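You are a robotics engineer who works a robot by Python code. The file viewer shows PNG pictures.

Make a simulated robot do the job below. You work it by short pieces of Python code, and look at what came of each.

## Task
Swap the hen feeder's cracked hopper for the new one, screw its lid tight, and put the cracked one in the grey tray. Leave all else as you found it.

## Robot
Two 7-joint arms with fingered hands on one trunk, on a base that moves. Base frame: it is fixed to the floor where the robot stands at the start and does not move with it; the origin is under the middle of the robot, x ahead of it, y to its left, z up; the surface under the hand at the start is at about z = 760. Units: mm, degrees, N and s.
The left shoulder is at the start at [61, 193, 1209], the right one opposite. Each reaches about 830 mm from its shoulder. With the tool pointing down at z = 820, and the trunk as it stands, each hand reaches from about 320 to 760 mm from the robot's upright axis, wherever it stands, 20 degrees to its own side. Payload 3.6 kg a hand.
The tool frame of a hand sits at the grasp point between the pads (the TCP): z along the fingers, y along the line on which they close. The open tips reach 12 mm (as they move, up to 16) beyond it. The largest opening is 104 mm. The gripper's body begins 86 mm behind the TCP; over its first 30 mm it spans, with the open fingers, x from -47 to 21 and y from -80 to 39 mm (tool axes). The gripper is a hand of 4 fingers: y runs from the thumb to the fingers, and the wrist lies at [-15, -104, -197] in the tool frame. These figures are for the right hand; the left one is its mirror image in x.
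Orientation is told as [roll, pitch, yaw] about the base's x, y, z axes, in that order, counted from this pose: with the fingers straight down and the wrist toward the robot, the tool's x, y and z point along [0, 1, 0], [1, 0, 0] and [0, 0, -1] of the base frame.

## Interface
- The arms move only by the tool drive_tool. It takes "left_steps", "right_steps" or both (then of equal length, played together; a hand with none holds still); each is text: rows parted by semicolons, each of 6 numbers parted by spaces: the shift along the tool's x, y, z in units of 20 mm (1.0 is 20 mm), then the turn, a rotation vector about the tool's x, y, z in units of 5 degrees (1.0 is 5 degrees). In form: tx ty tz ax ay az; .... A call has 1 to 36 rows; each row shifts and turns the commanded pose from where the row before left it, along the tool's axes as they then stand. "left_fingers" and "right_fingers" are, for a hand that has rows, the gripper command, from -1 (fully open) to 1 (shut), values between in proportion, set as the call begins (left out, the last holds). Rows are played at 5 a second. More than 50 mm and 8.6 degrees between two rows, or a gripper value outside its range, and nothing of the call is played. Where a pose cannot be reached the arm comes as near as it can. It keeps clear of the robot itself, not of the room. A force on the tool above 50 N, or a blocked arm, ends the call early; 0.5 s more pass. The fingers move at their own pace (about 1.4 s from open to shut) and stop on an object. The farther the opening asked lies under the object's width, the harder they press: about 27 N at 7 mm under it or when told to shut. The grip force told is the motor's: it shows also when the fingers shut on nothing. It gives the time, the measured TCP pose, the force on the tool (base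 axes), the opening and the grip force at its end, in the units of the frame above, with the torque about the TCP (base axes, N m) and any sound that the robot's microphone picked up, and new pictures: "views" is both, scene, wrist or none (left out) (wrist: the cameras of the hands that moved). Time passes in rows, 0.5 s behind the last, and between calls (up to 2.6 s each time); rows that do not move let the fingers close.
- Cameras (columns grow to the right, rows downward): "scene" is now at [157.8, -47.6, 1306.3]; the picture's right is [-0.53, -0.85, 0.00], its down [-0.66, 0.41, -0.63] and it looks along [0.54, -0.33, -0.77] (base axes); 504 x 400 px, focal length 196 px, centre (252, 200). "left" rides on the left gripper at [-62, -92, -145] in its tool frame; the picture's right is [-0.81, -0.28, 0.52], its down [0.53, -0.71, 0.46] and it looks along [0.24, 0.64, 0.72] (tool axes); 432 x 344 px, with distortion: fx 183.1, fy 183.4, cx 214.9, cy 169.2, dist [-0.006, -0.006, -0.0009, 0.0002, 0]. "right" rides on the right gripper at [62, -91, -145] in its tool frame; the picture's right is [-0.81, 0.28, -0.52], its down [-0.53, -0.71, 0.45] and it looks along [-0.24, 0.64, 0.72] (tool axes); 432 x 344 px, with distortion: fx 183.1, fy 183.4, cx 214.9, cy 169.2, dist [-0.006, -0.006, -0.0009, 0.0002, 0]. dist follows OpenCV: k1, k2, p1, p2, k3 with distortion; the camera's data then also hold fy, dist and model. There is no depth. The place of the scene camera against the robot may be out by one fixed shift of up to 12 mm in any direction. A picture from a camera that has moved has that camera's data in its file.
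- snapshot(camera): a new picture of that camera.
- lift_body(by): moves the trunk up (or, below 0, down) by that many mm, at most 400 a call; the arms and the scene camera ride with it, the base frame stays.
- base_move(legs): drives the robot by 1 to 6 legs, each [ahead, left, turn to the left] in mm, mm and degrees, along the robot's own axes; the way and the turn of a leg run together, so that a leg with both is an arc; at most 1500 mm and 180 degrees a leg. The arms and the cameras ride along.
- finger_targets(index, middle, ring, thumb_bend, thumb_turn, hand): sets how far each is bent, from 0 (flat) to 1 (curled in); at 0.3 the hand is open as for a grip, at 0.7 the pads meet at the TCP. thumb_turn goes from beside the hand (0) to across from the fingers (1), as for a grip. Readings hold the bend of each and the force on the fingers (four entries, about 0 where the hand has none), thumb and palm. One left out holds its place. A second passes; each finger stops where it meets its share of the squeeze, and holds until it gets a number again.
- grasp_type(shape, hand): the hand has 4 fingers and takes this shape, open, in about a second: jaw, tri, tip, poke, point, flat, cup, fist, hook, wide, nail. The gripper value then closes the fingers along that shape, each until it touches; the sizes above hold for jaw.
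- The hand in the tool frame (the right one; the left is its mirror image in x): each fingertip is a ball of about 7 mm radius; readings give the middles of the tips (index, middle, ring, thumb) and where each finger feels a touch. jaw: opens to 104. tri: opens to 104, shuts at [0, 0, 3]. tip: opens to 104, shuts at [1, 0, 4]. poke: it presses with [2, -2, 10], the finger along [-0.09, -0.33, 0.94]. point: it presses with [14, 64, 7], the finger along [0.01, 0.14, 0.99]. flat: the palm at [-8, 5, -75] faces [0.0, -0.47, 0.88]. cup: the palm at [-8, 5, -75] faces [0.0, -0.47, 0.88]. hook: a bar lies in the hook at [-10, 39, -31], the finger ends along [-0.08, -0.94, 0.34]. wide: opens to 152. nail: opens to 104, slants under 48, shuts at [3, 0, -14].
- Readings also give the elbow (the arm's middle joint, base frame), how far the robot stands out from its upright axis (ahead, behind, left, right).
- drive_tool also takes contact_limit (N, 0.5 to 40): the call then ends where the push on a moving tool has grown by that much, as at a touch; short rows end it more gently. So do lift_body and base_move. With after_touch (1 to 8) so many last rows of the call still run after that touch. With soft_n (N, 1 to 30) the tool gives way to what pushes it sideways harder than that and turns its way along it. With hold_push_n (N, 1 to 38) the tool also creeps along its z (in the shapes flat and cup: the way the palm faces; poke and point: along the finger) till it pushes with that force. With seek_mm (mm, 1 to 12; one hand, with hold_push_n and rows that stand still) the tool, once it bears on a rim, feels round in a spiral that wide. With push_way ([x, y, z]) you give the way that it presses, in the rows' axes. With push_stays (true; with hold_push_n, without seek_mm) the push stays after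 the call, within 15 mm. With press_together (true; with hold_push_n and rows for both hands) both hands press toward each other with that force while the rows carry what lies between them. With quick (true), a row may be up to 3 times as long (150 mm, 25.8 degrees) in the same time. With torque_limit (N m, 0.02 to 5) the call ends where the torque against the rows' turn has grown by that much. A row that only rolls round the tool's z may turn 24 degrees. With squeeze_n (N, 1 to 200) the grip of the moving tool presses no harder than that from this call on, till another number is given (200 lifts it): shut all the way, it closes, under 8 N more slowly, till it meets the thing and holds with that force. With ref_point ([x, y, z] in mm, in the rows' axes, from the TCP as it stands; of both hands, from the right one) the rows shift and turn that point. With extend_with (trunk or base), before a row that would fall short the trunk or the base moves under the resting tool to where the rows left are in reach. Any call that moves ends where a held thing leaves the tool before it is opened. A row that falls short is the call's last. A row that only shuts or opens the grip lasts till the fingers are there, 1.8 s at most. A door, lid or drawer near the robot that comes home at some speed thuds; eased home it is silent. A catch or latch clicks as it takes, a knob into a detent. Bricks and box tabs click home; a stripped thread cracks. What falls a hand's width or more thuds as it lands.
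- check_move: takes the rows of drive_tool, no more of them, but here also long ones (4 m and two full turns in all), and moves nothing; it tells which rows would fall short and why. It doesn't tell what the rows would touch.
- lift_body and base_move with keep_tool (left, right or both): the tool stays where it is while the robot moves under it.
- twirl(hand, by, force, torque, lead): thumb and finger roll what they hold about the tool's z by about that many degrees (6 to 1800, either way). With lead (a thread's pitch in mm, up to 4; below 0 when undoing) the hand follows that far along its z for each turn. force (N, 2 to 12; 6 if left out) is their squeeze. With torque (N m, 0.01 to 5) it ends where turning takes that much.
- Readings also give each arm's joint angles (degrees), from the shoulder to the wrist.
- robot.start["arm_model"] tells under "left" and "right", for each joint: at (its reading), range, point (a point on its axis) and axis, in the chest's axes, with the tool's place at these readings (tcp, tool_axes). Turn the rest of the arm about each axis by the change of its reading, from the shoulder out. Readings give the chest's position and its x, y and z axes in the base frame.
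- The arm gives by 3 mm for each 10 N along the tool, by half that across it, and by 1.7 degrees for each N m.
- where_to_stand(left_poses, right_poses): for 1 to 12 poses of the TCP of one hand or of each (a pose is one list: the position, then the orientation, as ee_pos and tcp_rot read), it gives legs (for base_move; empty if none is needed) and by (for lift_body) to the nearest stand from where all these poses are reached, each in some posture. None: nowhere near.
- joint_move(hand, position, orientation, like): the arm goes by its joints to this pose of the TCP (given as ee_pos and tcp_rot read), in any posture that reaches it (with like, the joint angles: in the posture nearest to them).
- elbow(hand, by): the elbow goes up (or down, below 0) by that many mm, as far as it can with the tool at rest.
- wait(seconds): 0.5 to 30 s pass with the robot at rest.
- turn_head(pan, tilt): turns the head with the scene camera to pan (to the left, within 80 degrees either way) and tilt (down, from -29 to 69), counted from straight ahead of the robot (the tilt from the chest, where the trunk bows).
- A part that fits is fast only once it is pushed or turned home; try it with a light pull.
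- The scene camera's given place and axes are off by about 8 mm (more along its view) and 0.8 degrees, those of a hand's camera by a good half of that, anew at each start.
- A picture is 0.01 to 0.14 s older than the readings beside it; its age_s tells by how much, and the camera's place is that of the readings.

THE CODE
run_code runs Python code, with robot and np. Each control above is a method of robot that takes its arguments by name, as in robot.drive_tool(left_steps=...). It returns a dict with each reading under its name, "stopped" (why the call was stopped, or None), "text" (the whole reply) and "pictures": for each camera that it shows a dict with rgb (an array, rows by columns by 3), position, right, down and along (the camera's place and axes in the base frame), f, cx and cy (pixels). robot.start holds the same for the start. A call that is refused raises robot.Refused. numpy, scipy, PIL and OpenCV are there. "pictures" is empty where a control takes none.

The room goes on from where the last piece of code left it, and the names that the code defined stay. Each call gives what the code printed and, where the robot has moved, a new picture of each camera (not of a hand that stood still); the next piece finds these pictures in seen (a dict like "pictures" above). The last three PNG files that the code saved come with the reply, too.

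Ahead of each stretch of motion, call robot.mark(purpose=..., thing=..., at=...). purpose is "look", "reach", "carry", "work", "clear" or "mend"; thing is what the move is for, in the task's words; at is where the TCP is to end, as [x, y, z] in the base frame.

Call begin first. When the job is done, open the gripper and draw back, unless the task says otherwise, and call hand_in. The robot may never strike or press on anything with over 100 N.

Request:
begin()

```text
The code runs in /workdir/runs/start0.
time_s: 0.0
left_ee_pos: [547.8, 13.2, 1077.1]
left_tcp_rot: [0.0, 0.0, 0.0]
left_contact_force: [-0.1, 0.3, -0.4]
left_wrist_torque: [0.03, 0.04, -0.01]
left_opening: 103.6
left_grip_force: 0.1
left_shape: jaw
left_bend: [0.3, 0.3, 0.3, 0.3, 0.97]
left_finger forces: [0.0, 0.0, 0.1, 0.1, 0.0, 0.0]
left_fingertips: [[-6.1, 58.6, 3.0], [11.0, 58.5, 3.9], [28.1, 59.9, 0.2], [0.1, -58.5, 2.6]]
left_joint angles: [86.8, 9.0, -41.9, 102.3, 25.4, -114.1, 48.0]
left_elbow: [344.9, 222.1, 1084.9]
right_ee_pos: [339.7, -345.7, 1005.2]
right_tcp_rot: [0.0, 0.0, 0.0]
right_contact_force: [0.4, -1.1, -0.1]
right_wrist_torque: [-0.02, -0.03, -0.03]
right_opening: 103.7
right_grip_force: 0.1
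right_shape: jaw
right_bend: [0.3, 0.3, 0.3, 0.3, 0.97]
right_finger forces: [0.1, 0.1, 0.0, 0.0, 0.0, 0.0]
right_fingertips: [[6.2, 58.1, 3.1], [-10.4, 59.1, 4.2], [-27.6, 59.0, 0.1], [0.1, -58.5, 1.6]]
right_joint angles: [-11.3, 59.5, 49.4, 143.8, 64.2, -82.5, 28.1]
right_elbow: [-3.4, -475.7, 1084.3]
trunk travel left (down, up): [-440.0, 96.0]
robot x, y, heading: [0.1, -1.1, 0.1]
stands out: [624.0, 260.0, 287.0, 547.0]
chest position: [42.8, -0.1, 1216.0]
chest axes: [[0.9104, 0.0, -0.4137], [0.0, 1.0, 0.0], [0.4137, 0.0, 0.9104]]
head pan, tilt: [-31.7, 50.7]
at 0 s; pictures: scene, right, left
```

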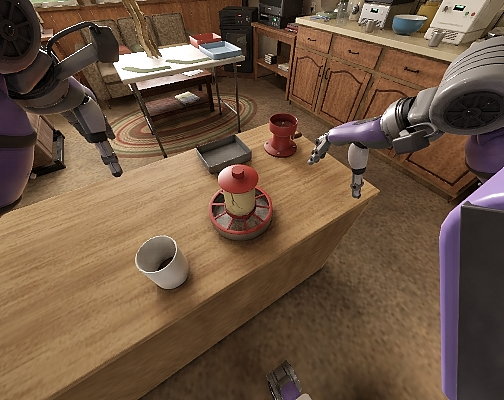

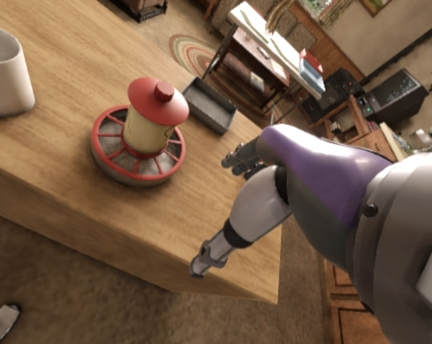

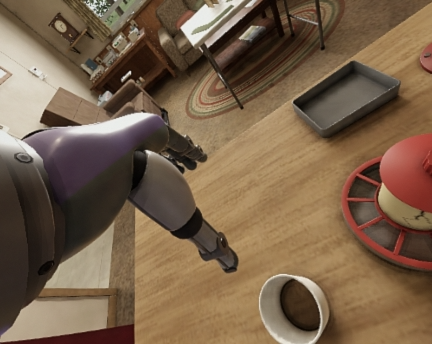

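```python
from PIL import Image
import cv2, json
S=robot.start
print(S.keys())
P0=S['pictures']
for k,p in P0.items():
    print(k,{kk:(vv if kk!='rgb' else vv.shape) for kk,vv in p.items()})
def crop(p,box,sc,name):
    im=Image.fromarray(np.asarray(p['rgb']).astype('uint8')).crop(box)
    im=im.resize((im.width*sc,im.height*sc),Image.BICUBIC); im.save(name)
crop(P0['scene'],(180,100,330,250),7,'a.png')
crop(P0['right'],(70,50,250,200),6,'b.png')
crop(P0['left'],(270,30,432,290),4,'c.png')
print(S['arm_model'])
```

```text
dict_keys(['stopped', 'text', 'time_s', 'left_ee_pos', 'left_tcp_rot', 'left_contact_force', 'left_wrist_torque', 'left_opening', 'left_grip_force', 'left_shape', 'left_bend', 'left_finger forces', 'left_fingertips', 'left_joint angles', 'left_elbow', 'right_ee_pos', 'right_tcp_rot', 'right_contact_force', 'right_wrist_torque', 'right_opening', 'right_grip_force', 'right_shape', 'right_bend', 'right_finger forces', 'right_fingertips', 'right_joint angles', 'right_elbow', 'trunk travel left (down, up)', 'robot x, y, heading', 'stands out', 'chest position', 'chest axes', 'head pan, tilt', 'pictures', 'arm_model'])
scene {'position': array([ 157.8,  -47.6, 1306.3]), 'right': array([-0.5251, -0.8511,  0.    ]), 'down': array([-0.6583,  0.4062, -0.6337]), 'along': array([ 0.5393, -0.3328, -0.7736]), 'f': 195.5, 'cx': 252.0, 'cy': 200.0, 'age_s': 0.021, 'rgb': (400, 504, 3)}
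right {'position': array([ 247.1, -285.8, 1149.9]), 'right': array([ 0.277 , -0.8098,  0.5172]), 'down': array([-0.7128, -0.5341, -0.4546]), 'along': array([ 0.6443, -0.2427, -0.7252]), 'f': 183.1, 'cx': 214.9, 'cy': 169.2, 'fy': 183.4, 'dist': array([-0.006 , -0.006 , -0.0009,  0.0002,  0.    ]), 'model': 'radial', 'age_s': 0.037, 'rgb': (344, 432, 3)}
left {'position': array([ 454.7,  -49.8, 1222.6]), 'right': array([-0.2744, -0.81  , -0.5182]), 'down': array([-0.7128,  0.5331, -0.4557]), 'along': array([ 0.6455,  0.2444, -0.7236]), 'f': 183.1, 'cx': 214.9, 'cy': 169.2, 'fy': 183.4, 'dist': array([-0.006 , -0.006 , -0.0009,  0.0002,  0.    ]), 'model': 'radial', 'age_s': 0.041, 'rgb': (344, 432, 3)}
{'left': {'at': [86.77, 9.05, -41.91, 102.31, 25.4, -114.12, 47.98], 'range': [[-66.0, 170.0], [-23.0, 147.0], [-147.0, 147.0], [2.0, 144.0], [-164.0, 164.0], [-115.0, 115.0], [-172.0, 172.0]], 'point': [[20.0, 124.6, 0.0], [20.0, 192.6, 0.0], [112.3, 207.3, -5.2], [331.9, 222.4, 4.1], [354.7, 160.3, 74.6], [341.7, 27.5, 217.9], [390.0, 27.5, 191.6]], 'axis': [[0.0, -1.0, 0.0], [0.0563, 0.0, 0.9984], [-0.986, -0.1573, 0.0556], [0.0792, -0.7349, -0.6735], [0.0668, 0.678, -0.732], [-0.3551, -0.6694, -0.6525], [-0.8784, 0.0, 0.478]], 'slides': [False, False, False, False, False, False, False], 'tcp': [518.4, 12.6, 81.6], 'tool_axes': [[-0.0001, 1.0, 0.0], [0.9104, 0.0001, 0.4138], [0.4138, 0.0, -0.9104]]}, 'right': {'at': [-11.27, 59.53, 49.43, 143.81, 64.16, -82.53, 28.09], 'range': [[-66.0, 170.0], [-23.0, 147.0], [-147.0, 147.0], [2.0, 144.0], [-164.0, 164.0], [-115.0, 115.0], [-172.0, 172.0]], 'point': [[20.0, -124.6, 0.0], [20.0, -192.6, 0.0], [10.7, -273.3, -46.6], [11.4, -472.8, -140.1], [76.8, -453.5, -71.6], [181.0, -361.8, 66.6], [229.3, -361.8, 40.2]], 'axis': [[0.0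, -1.0, 0.0], [-0.9807, 0.0, 0.1955], [-0.0991, -0.8619, -0.4973], [-0.6354, -0.3298, 0.6983], [0.5322, 0.4682, 0.7054], [0.2267, -0.8815, 0.4141], [0.878, 0.0009, -0.4787]], 'slides': [False, False, False, False, False, False, False], 'tcp': [357.6, -346.7, -69.9], 'tool_axes': [[-0.0014, 1.0, -0.0008], [0.9107, 0.0016, 0.4131], [0.4131, -0.0002, -0.9107]]}}
at 0 s; pictures: a.png, b.png, c.png
```

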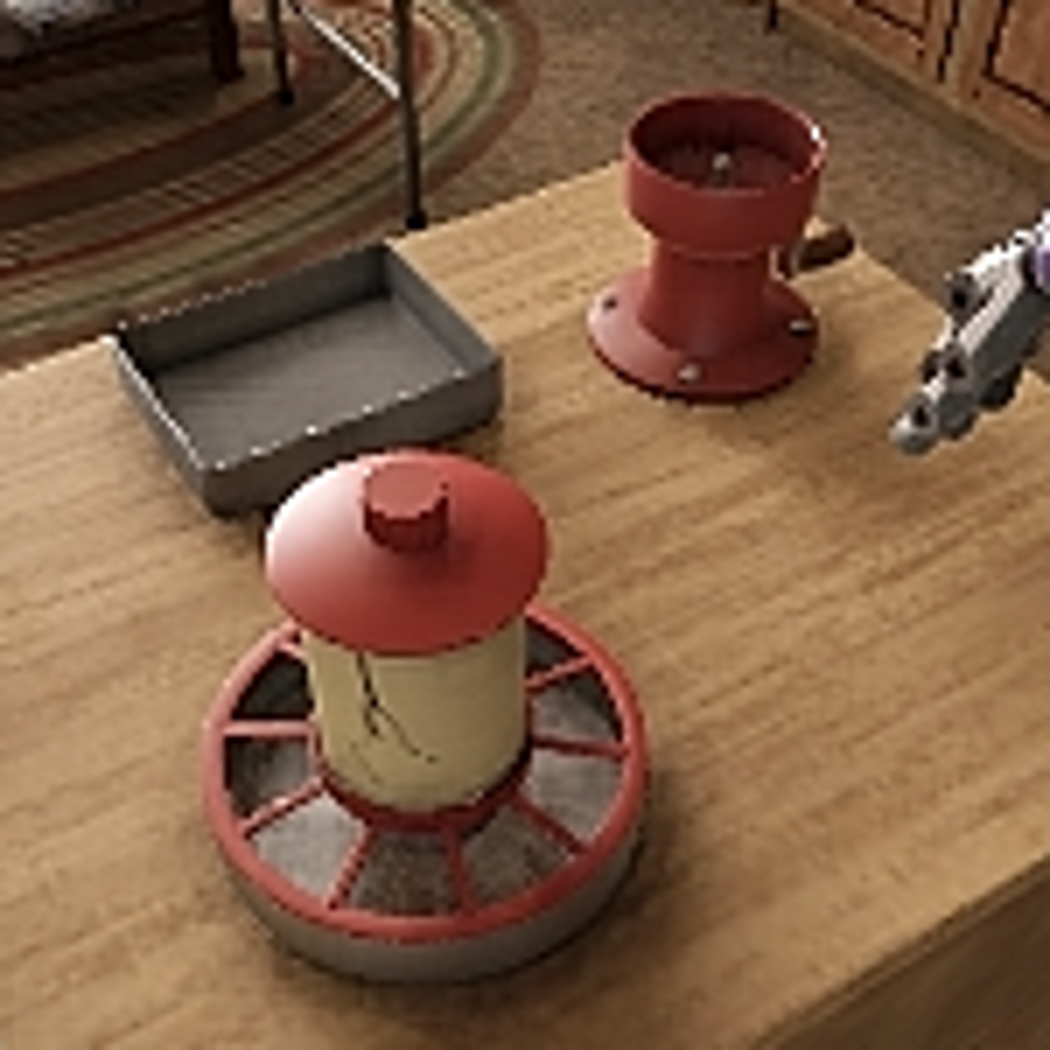

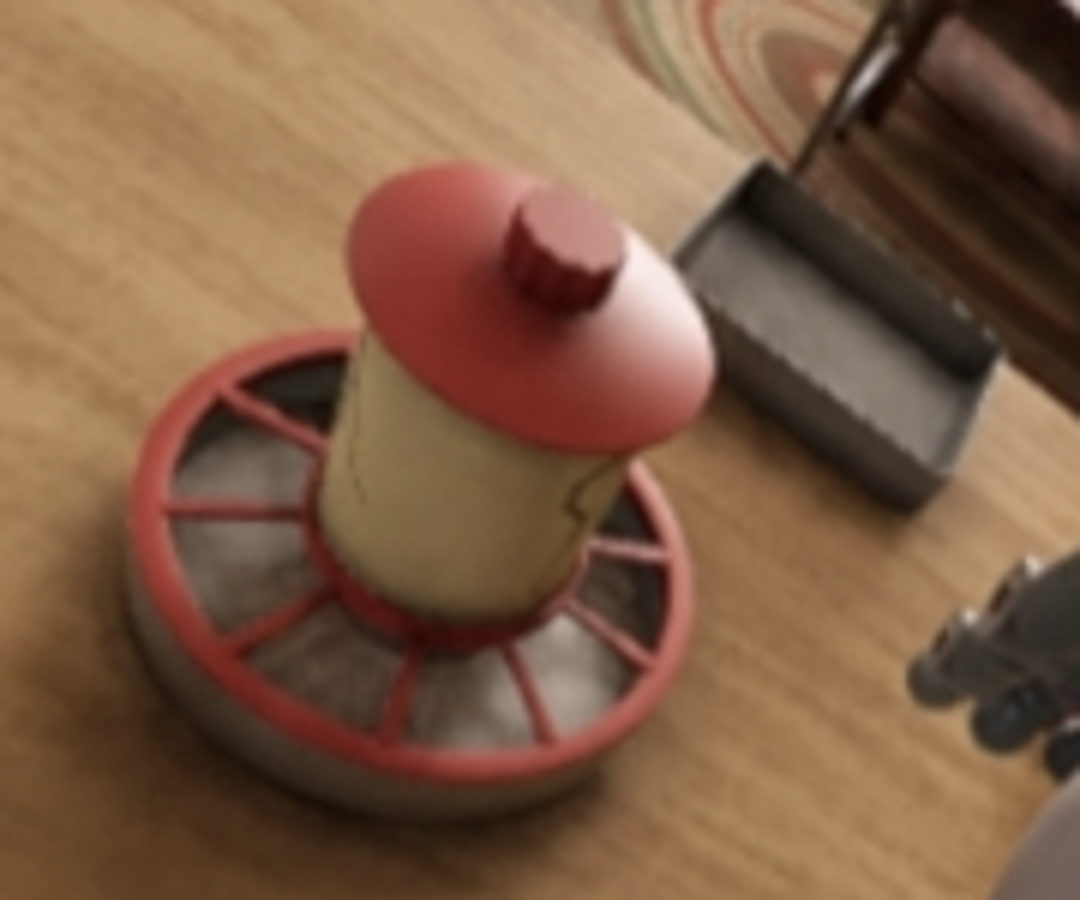

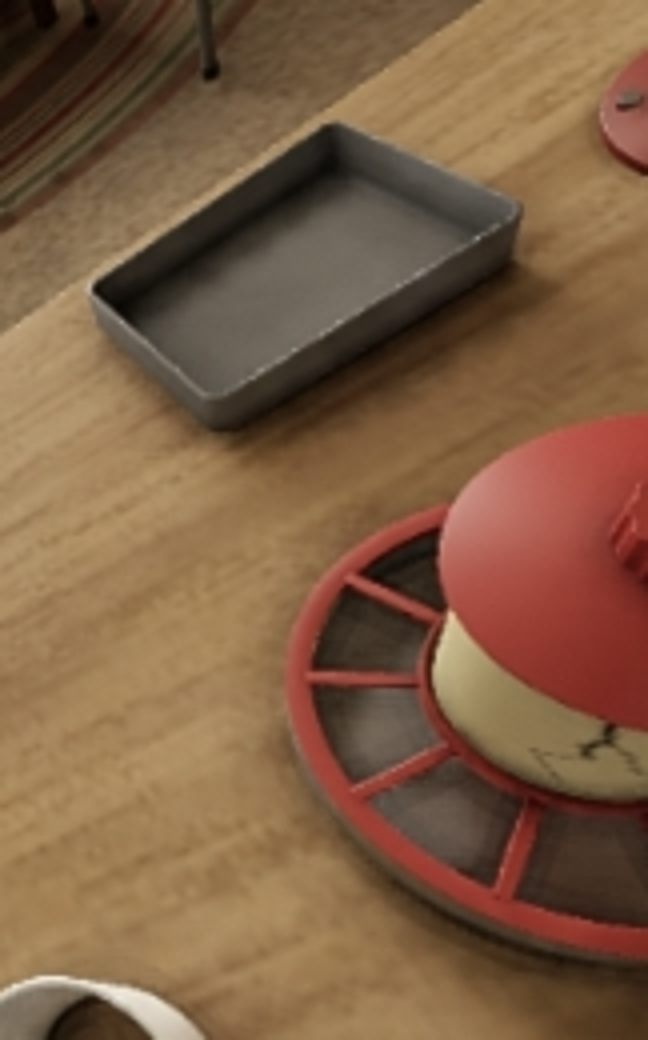

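```python
crop(P0['scene'],(120,220,210,305),10,'a.png')
crop(P0['left'],(240,255,350,344),9,'b.png')
crop(P0['scene'],(0,0,504,400),3,'c.png')
```

```text
at 0 s; pictures: a.png, b.png, c.png
```

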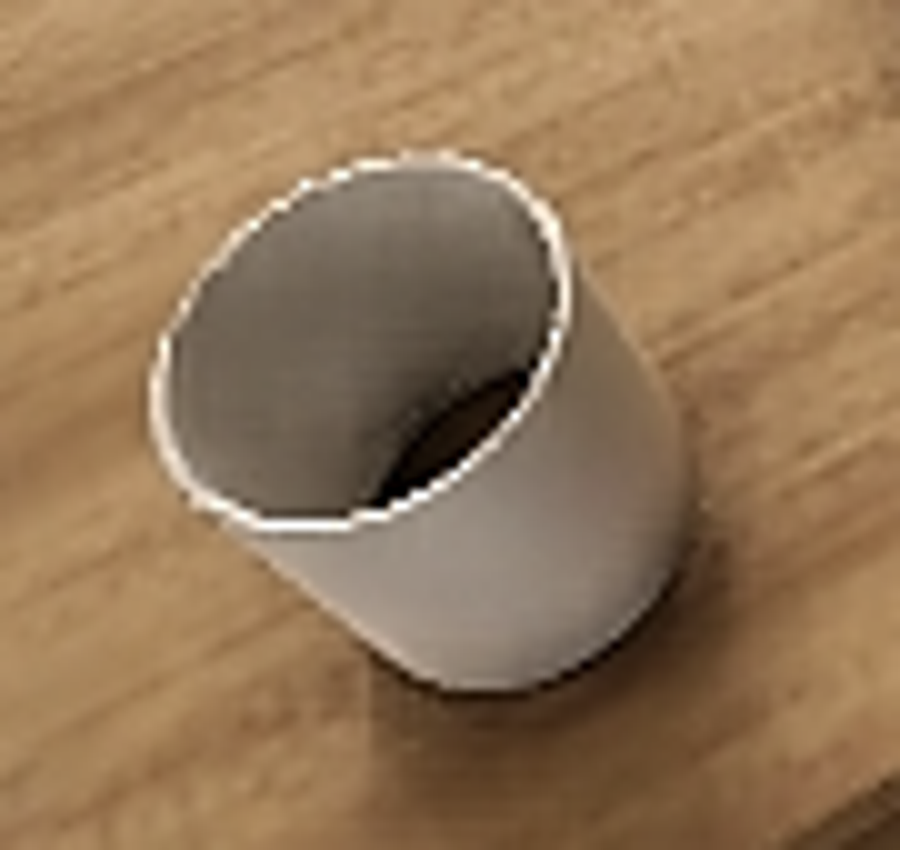

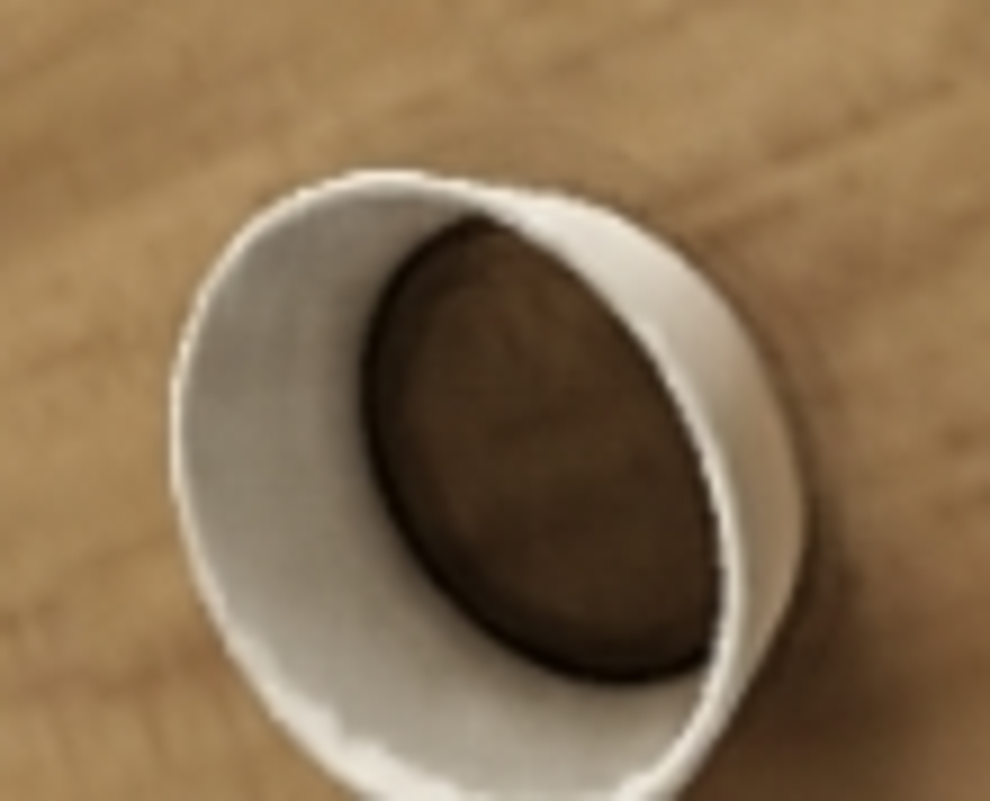

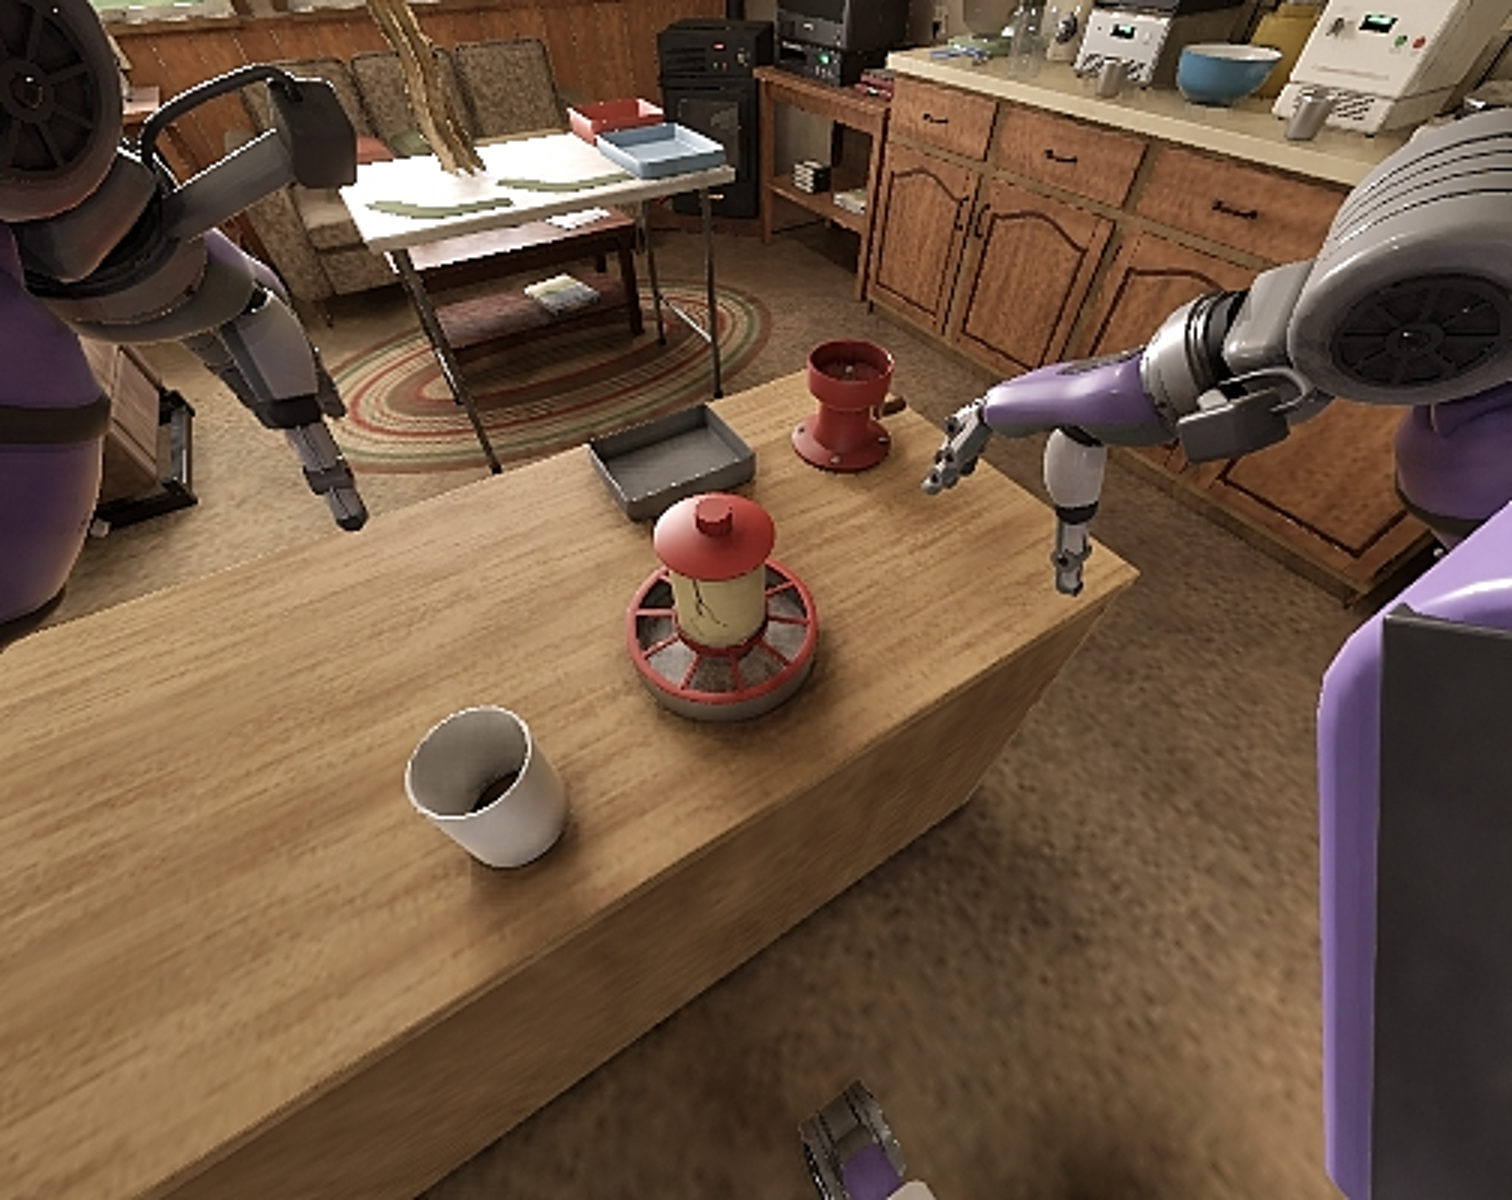

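```python
from scipy.optimize import least_squares
from scipy.spatial.transform import Rotation as Rot
from PIL import ImageDraw
def proj(p,X):
    X=np.atleast_2d(np.array(X,float)); d=X-p['position']
    x=d@p['right']/(d@p['along']); y=d@p['down']/(d@p['along'])
    if 'dist' in p:
        k1,k2,p1,p2,k3=p['dist']; r2=x*x+y*y
        f=1+k1*r2+k2*r2*r2+k3*r2**3
        x,y=x*f+2*p1*x*y+p2*(r2+2*x*x), y*f+p1*(r2+2*y*y)+2*p2*x*y
    return np.stack([p['f']*x+p['cx'],p.get('fy',p['f'])*y+p['cy']],1)
def ray(p,u,v):
    xd=(u-p['cx'])/p['f']; yd=(v-p['cy'])/p.get('fy',p['f']); x,y=xd,yd
    if 'dist' in p:
        k1,k2,p1,p2,k3=p['dist']
        for _ in range(20):
            r2=x*x+y*y; f=1+k1*r2+k2*r2*r2+k3*r2**3
            x,y=(xd-2*p1*x*y-p2*(r2+2*x*x))/f,(yd-p1*(r2+2*y*y)-2*p2*x*y)/f
    d=p['along']+x*p['right']+y*p['down']; return d/np.linalg.norm(d)
def onz(p,u,v,z):
    d=ray(p,u,v); return p['position']+d*(z-p['position'][2])/d[2]
def tri(obs):
    A=np.zeros((3,3));b=np.zeros(3)
    for p,u,v in obs:
        d=ray(p,u,v);M=np.eye(3)-np.outer(d,d);A+=M;b+=M@p['position']
    X=np.linalg.solve(A,b)
    return X.round(1),[ (proj(p,X)[0]-[u,v]).round(1) for p,u,v in obs]
s,r,l=P0['scene'],P0['right'],P0['left']
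def cc(box,sc,x,y): return (box[0]+x/sc, box[1]+y/sc)
A=lambda x,y:(s,180+x/7,100+y/7)
B=lambda x,y:(r,70+x/6,50+y/6)
C=lambda x,y:(l,270+x/4,30+y/4)
print('knob top',tri([A(405,490),B(568,228)]))
print('tray far left',tri([A(108,338),C(90,288)]))
print('tray far right',tri([A(385,242),B(1000,352),C(333,122)]))
print('tray near right',tri([A(500,362),B(940,478),C(522,208)]))
print('tray near left',tri([A(205,470),C(212,400),B(672,262)]))
def circ(c,rr,n=72):
    t=np.linspace(0,2*np.pi,n+1); return np.stack([c[0]+rr*np.cos(t),c[1]+rr*np.sin(t),np.full(n+1,c[2])],1)
def fitcirc(obs,x0,fixz=None):
    def res(q):
        z=q[2] if fixz is None else fixz
        return [np.linalg.norm(onz(p,u,v,z)[:2]-q[:2])-q[3] for p,u,v in obs]+[0.0001*(q[2]-x0[2])]
    o=least_squares(res,x0); return o.x.round(1),np.round(o.fun,1)
lid=[A(267,545),A(549,545),A(410,449),A(410,655),A(300,612),A(520,610),A(310,482),A(510,485),
 B(347,255),B(460,162),B(715,360),B(600,457),B(450,405),B(380,335),B(690,290),B(690,420),C(440,555),C(500,460),C(640,413),C(500,675),C(640,728)]
print('lid',fitcirc(lid,[450,-200,900,55]))
rim=[A(203,755),A(650,760),A(425,942),A(260,880),A(590,885),A(260,640),A(600,640),
 B(130,515),B(200,375),B(330,330),B(693,600),B(470,787),B(640,715),B(240,705),C(287,690),C(340,570),C(440,508),C(350,835),C(500,930),C(640,957)]
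print('rim',fitcirc(rim,[450,-200,800,90]))
D=lambda x,y:(s,120+x/10,220+y/10)
E=lambda x,y:(l,240+x/9,255+y/9)
tube=[D(150,400),D(430,152),D(572,285),D(300,532),D(470,470),D(240,230),D(200,508),D(540,200),E(170,430),E(390,170),E(742,600),E(660,350),E(250,690),E(230,245),E(700,760)]
print('tube top',fitcirc(tube,[400,0,860,40]))
tb=[D(490,695),D(600,650),D(685,555),D(695,490),E(800,500),E(780,400),E(700,270)]
print('tube bot',fitcirc(tb,[400,0,760,40]),fitcirc(tb,[400,0,760,40],760))
```

```text
knob top (array([ 511.4, -221.5,  952.2]), [array([0.1, 0.4]), array([ 0.5, -0.5])])
tray far left (array([ 892.8, -212.8,  791.9]), [array([ 0.1, -0.1]), array([-0.1,  0.2])])
tray far right (array([ 892.9, -403.8,  790.6]), [array([-0.7,  0.9]), array([ 1.2, -0.3]), array([ 0.7, -0. ])])
tray near right (array([ 742.5, -399.2,  793.5]), [array([-1.2,  0.5]), array([ 1.8, -0. ]), array([1.3, 1. ])])
tray near left (array([ 752.2, -214.4,  788.5]), [array([-0.1, -0.1]), array([ 0.3, -0.9]), array([-0.7,  0.3])])
lid (array([ 518.6, -221.7,  918.1,   56.7]), array([-2.2,  2.8,  2.8,  2.2, -4.3,  2.6, -0.9,  0.3, -2.2, -0.8, -1.6,
       -0.7, -0.8, -2.2, -0.5, -3.4,  2.7,  0.7, -0.5,  5.5,  0.5,  0. ]))
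rim (array([ 516.2, -221.5,  792.8,  104.1]), array([-2.6,  5.1,  4.3, -1.9,  7.5, -0.1,  4.7, -5.1, -2.4,  0.4, -1.5,
       -4.6, -6.7, -6.2,  2.8, -0.6,  0.5,  6.3,  2.7, -2.5, -0. ]))
tube top (array([450.7,  44.2, 857.1,  48.2]), array([ 0.7,  1. ,  0.5, -0.1,  0.3,  0. ,  1.1,  0.5, -1.2,  0.4, -0.6,
       -1.4, -0.6, -0.5, -0.1, -0. ]))
tube bot (array([-6.724322e+05, -4.033258e+05,  7.114000e+02,  7.844954e+05]), array([ 13.5,  -6.3, -10.8,  -0.9, -14.1,  -2.9,  21.4,  -0. ])) (array([-1.2426147e+06, -1.3556322e+06,  7.6000000e+02,  1.8392685e+06]), array([ 19.4,  -4.2, -16.8, -12.6,  -5.1,   0.8,  18.5,   0. ]))
at 0 s; pictures: none, as the robot has not moved
```

```python
F=lambda x,y:(x/3,y/3)
for n,(x,y) in dict(nearR=(1138,574),near2=(600,910),near3=(165,1195),far1=(0,655),far2=(580,447),far3=(805,372),rt=(980,460)).items():
    print(n,onz(s,*F(x,y),760).round())
print('wheel',[onz(s,*F(858,1085),z).round() for z in (0,100,200)], 'cab corner',onz(s,*F(968,803),0).round())
print('mill',onz(s,180+703/7,100+335/7,765).round(), tri([A(610,303),C(628,100)]))
def avg(cam,n=8):
    ps=[robot.snapshot(camera=cam) for _ in range(n)]
    ps=[q['pictures'][cam] if 'pictures' in q else q for q in ps]
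    o=dict(ps[0]); o['rgb']=np.mean([q['rgb'] for q in ps],0); return o
def overlay(p,curves,box,sc,name,pts=[]):
    im=Image.fromarray(np.clip(p['rgb'],0,255).astype('uint8')).crop(box)
    im=im.resize((im.width*sc,im.height*sc),Image.BICUBIC); d=ImageDraw.Draw(im)
    for cu in curves:
        uv=(proj(p,cu)-box[:2])*sc
        d.line([tuple(a) for a in uv],fill=(0,255,255),width=1)
    for X in pts:
        u,v=((proj(p,X)-box[:2])*sc)[0]; d.ellipse([u-3,v-3,u+3,v+3],outline=(0,255,0))
    if name: im.save(name)
    return im
q=robot.snapshot(camera='scene'); print(q.keys())
sA,rA,lA=avg('scene'),avg('right'),avg('left')
c=np.array([514,-221.5])
cur=[circ([*c,952],17),circ([*c,915],56),circ([*c,795],104),circ([*c,760],100),circ([*c,797],48),circ([450.7,44.2,857],48),circ([450.7,44.2,760],48)]
def tips(R,h):
    Rm=rotm(R[h+'_tcp_rot']); return [np.array(R[h+'_ee_pos'])+Rm@np.array(t) for t in R[h+'_fingertips']]
R0=np.array([[0,1,0],[1,0,0],[0,0,-1]],float).T
def rotm(rpy): return Rot.from_euler('xyz',rpy,degrees=True).as_matrix()@R0
tp=tips(S,'left')+tips(S,'right')
overlay(sA,cur,(100,130,380,310),5,'a.png',tp)
overlay(rA,cur,(0,20,260,290),5,'b.png',tp)
overlay(lA,cur,(170,110,432,344),5,'c.png',tp)
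```

```text
nearR [ 324. -711.  760.]
near2 [321.   6. 760.]
near3 [312. 314. 760.]
far1 [915. 479. 760.]
far2 [ 938. -212.  760.]
far3 [ 936. -630.  760.]
rt [ 593. -710.  760.]
wheel [array([  61., -193.,    0.]), array([  68., -182.,  100.]), array([  76., -171.,  200.])] cab corner [ 318. -705.    0.]
mill [ 729. -553.  765.] (array([ 804.1, -530.5,  751.2]), [array([-0.2,  0.5]), array([ 0.6, -1.2])])
dict_keys(['stopped', 'text', 'taken', 'pictures'])
at 0 s; pictures: a.png, b.png, c.png
```

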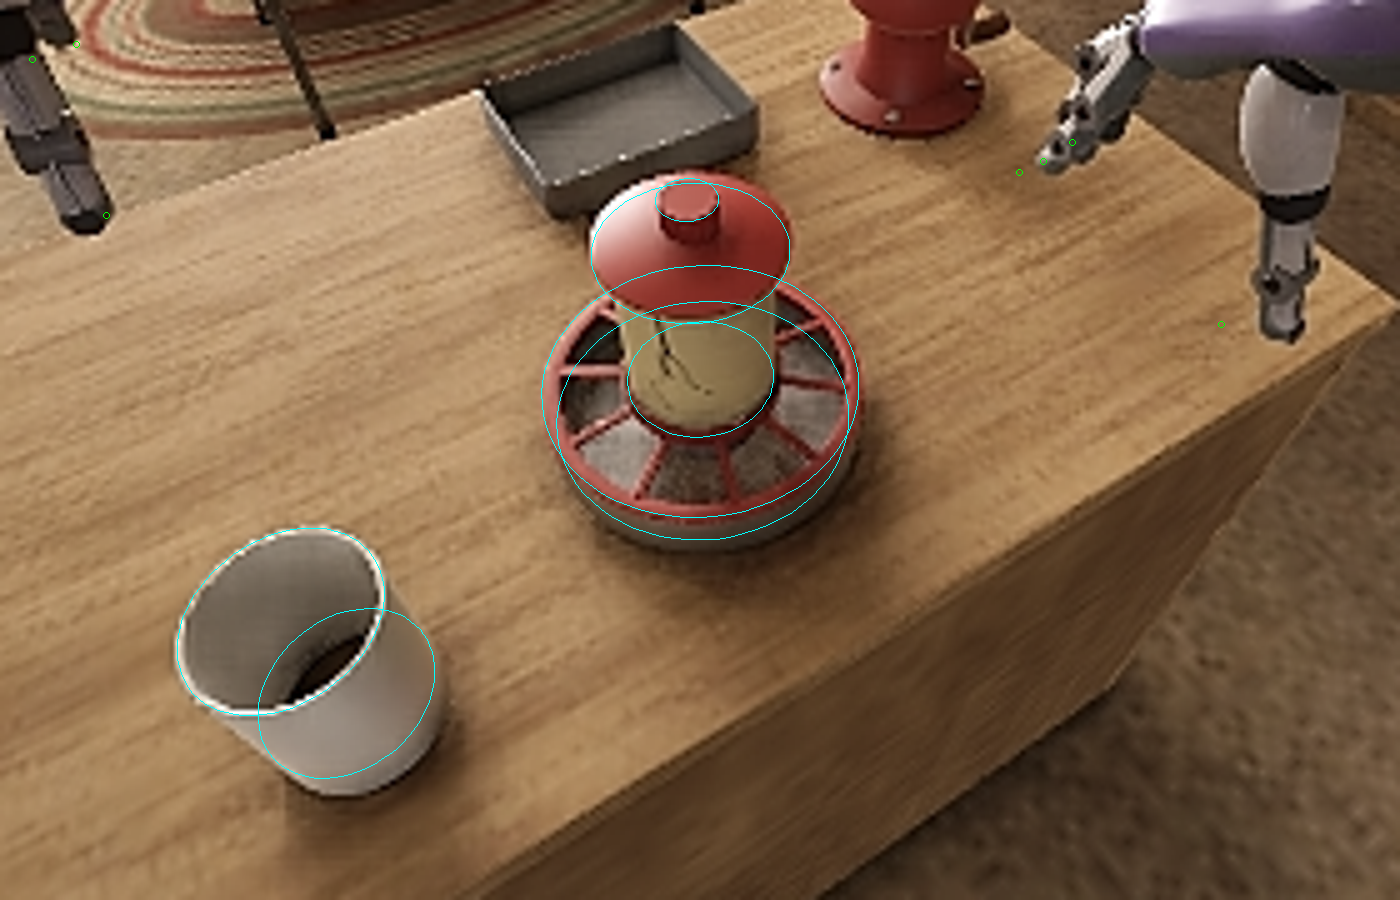

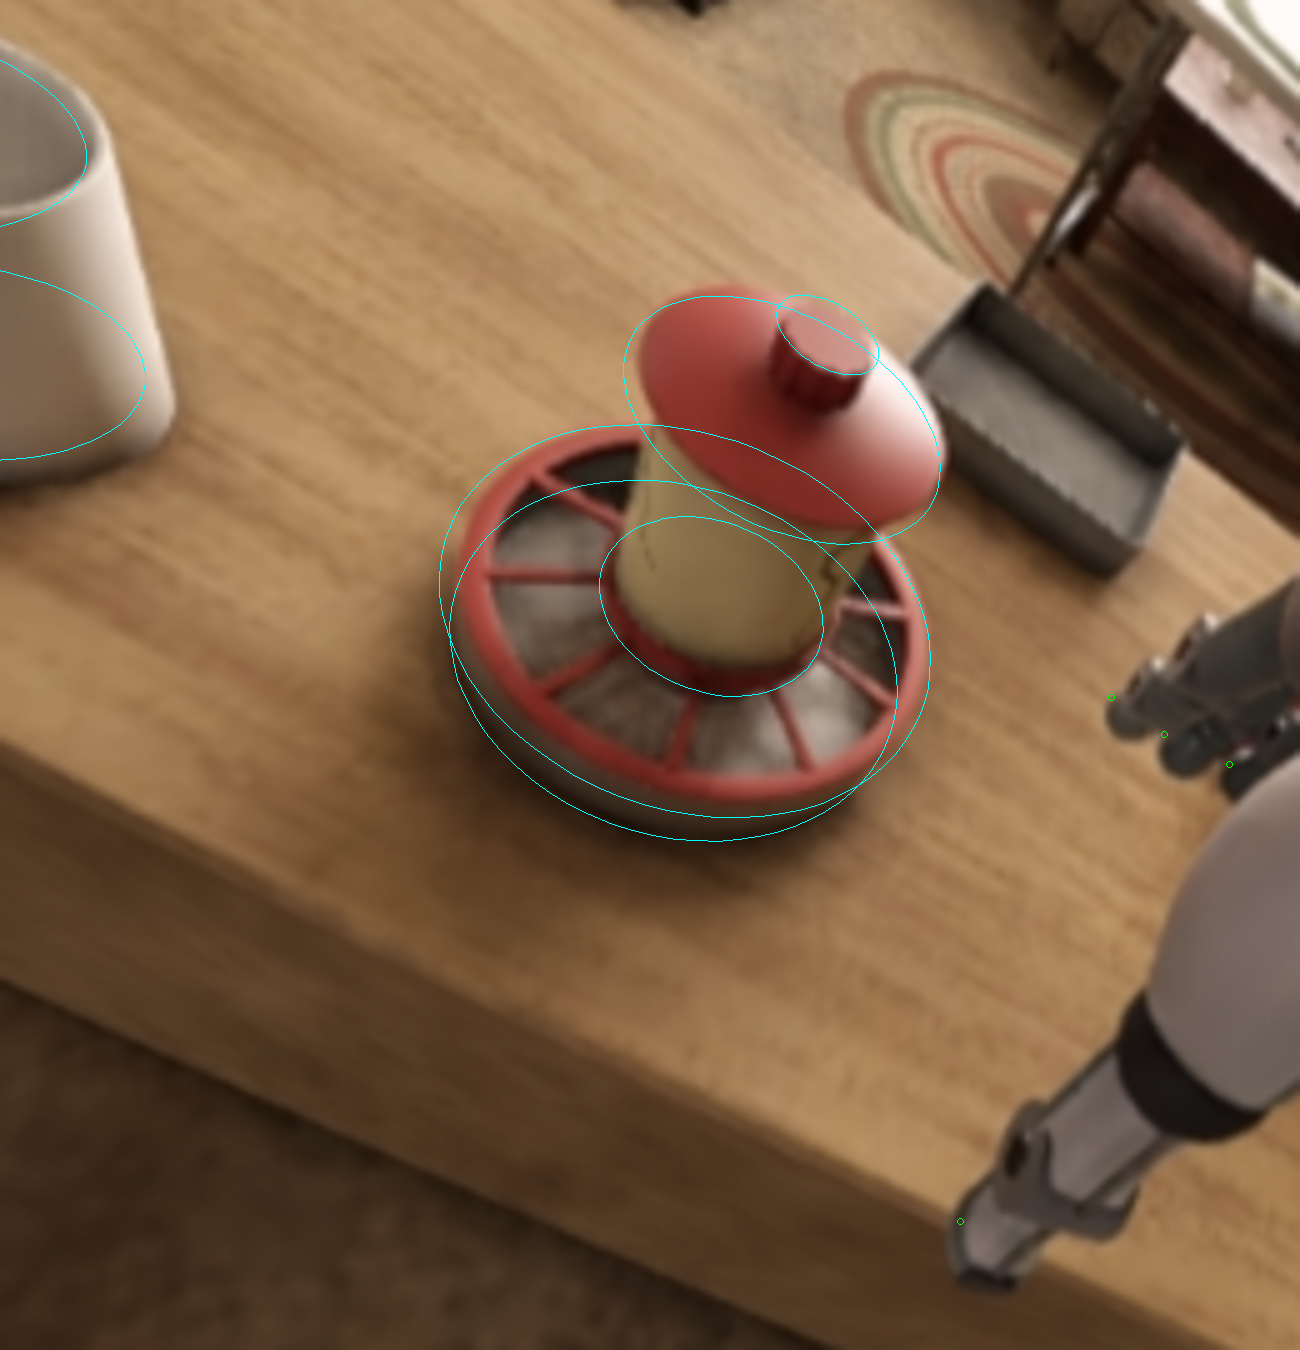

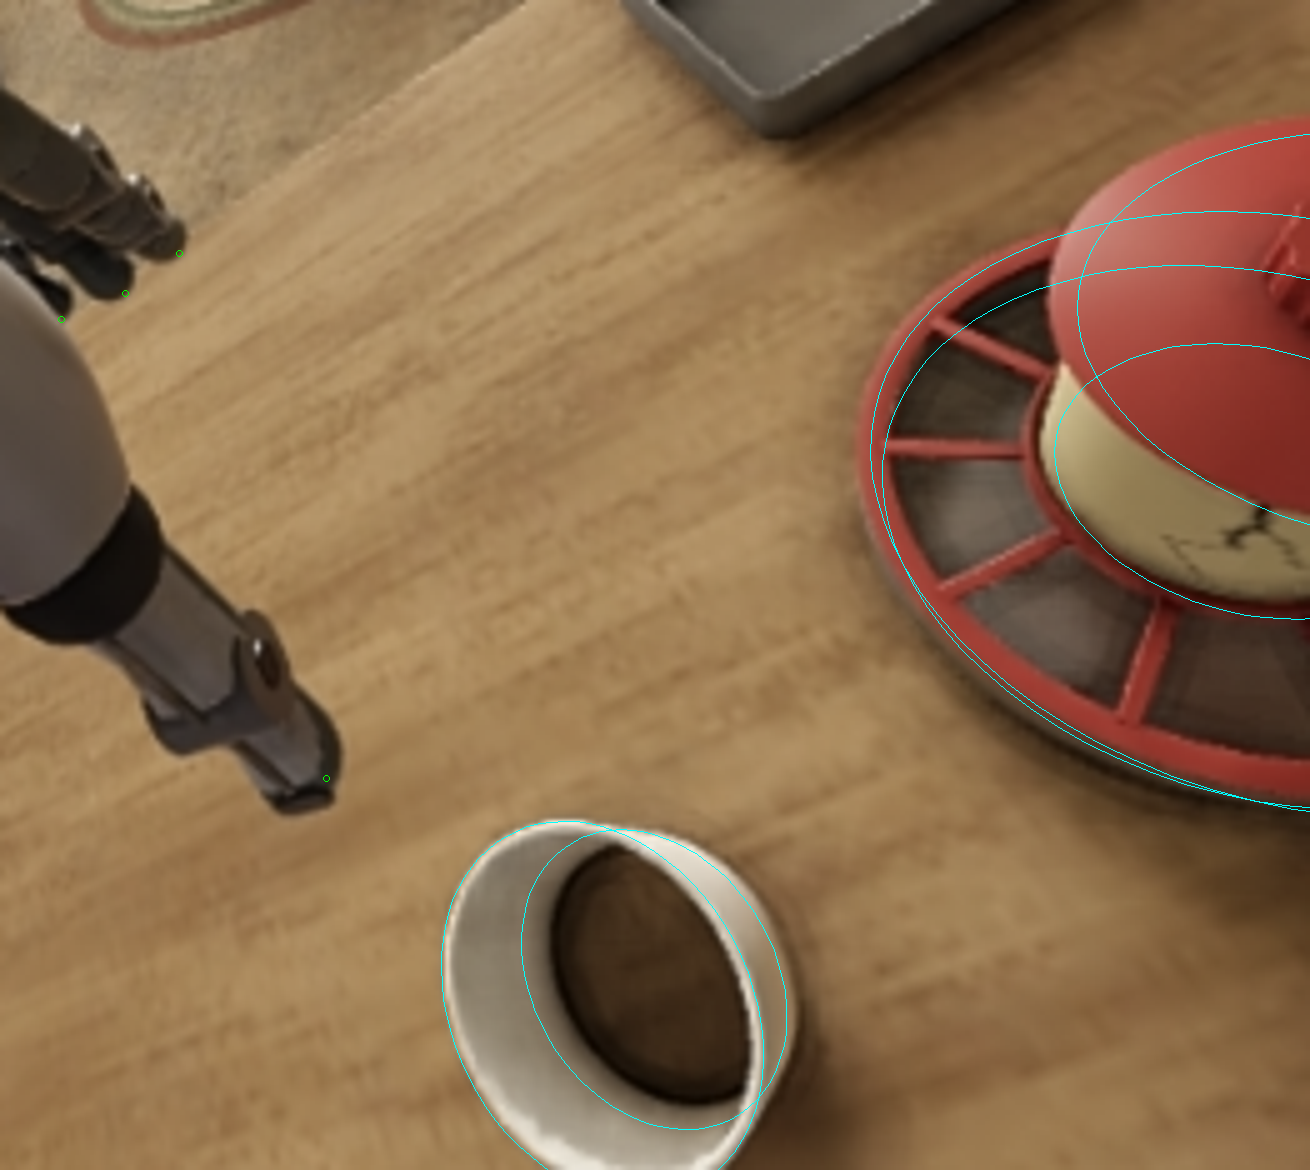

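```python
A2=lambda x,y:(sA,100+x/5,130+y/5)
B2=lambda x,y:(rA,0+x/5,20+y/5)
C2=lambda x,y:(lA,170+x/5,110+y/5)
so=[A2(*a) for a in [(560,370),(572,445),(637,495),(733,497),(812,447),(840,385),(822,322),(603,310)]]+[B2(*a) for a in [(538,478),(490,576),(545,692),(675,768),(807,770),(890,700),(905,612)]]+[C2(*a) for a in [(935,325),(888,446),(942,592),(1127,720)]]
for o in so:
    X=onz(*o,793)[:2]-c; print(np.round(np.degrees(np.arctan2(X[1],X[0]))),np.linalg.norm(X).round())
crop(sA,(195,150,285,250),12,'a.png')
crop(rA,(80,65,200,195),9,'b.png')
crop(lA,(330,120,432,280),8,'c.png')
```

```text
53.0 95.0
91.0 94.0
126.0 94.0
163.0 92.0
-158.0 89.0
-124.0 92.0
-90.0 97.0
17.0 95.0
85.0 91.0
123.0 87.0
160.0 84.0
-161.0 84.0
-124.0 87.0
-84.0 88.0
-49.0 95.0
19.0 100.0
52.0 98.0
86.0 98.0
122.0 93.0
at 0 s; pictures: a.png, b.png, c.png
```

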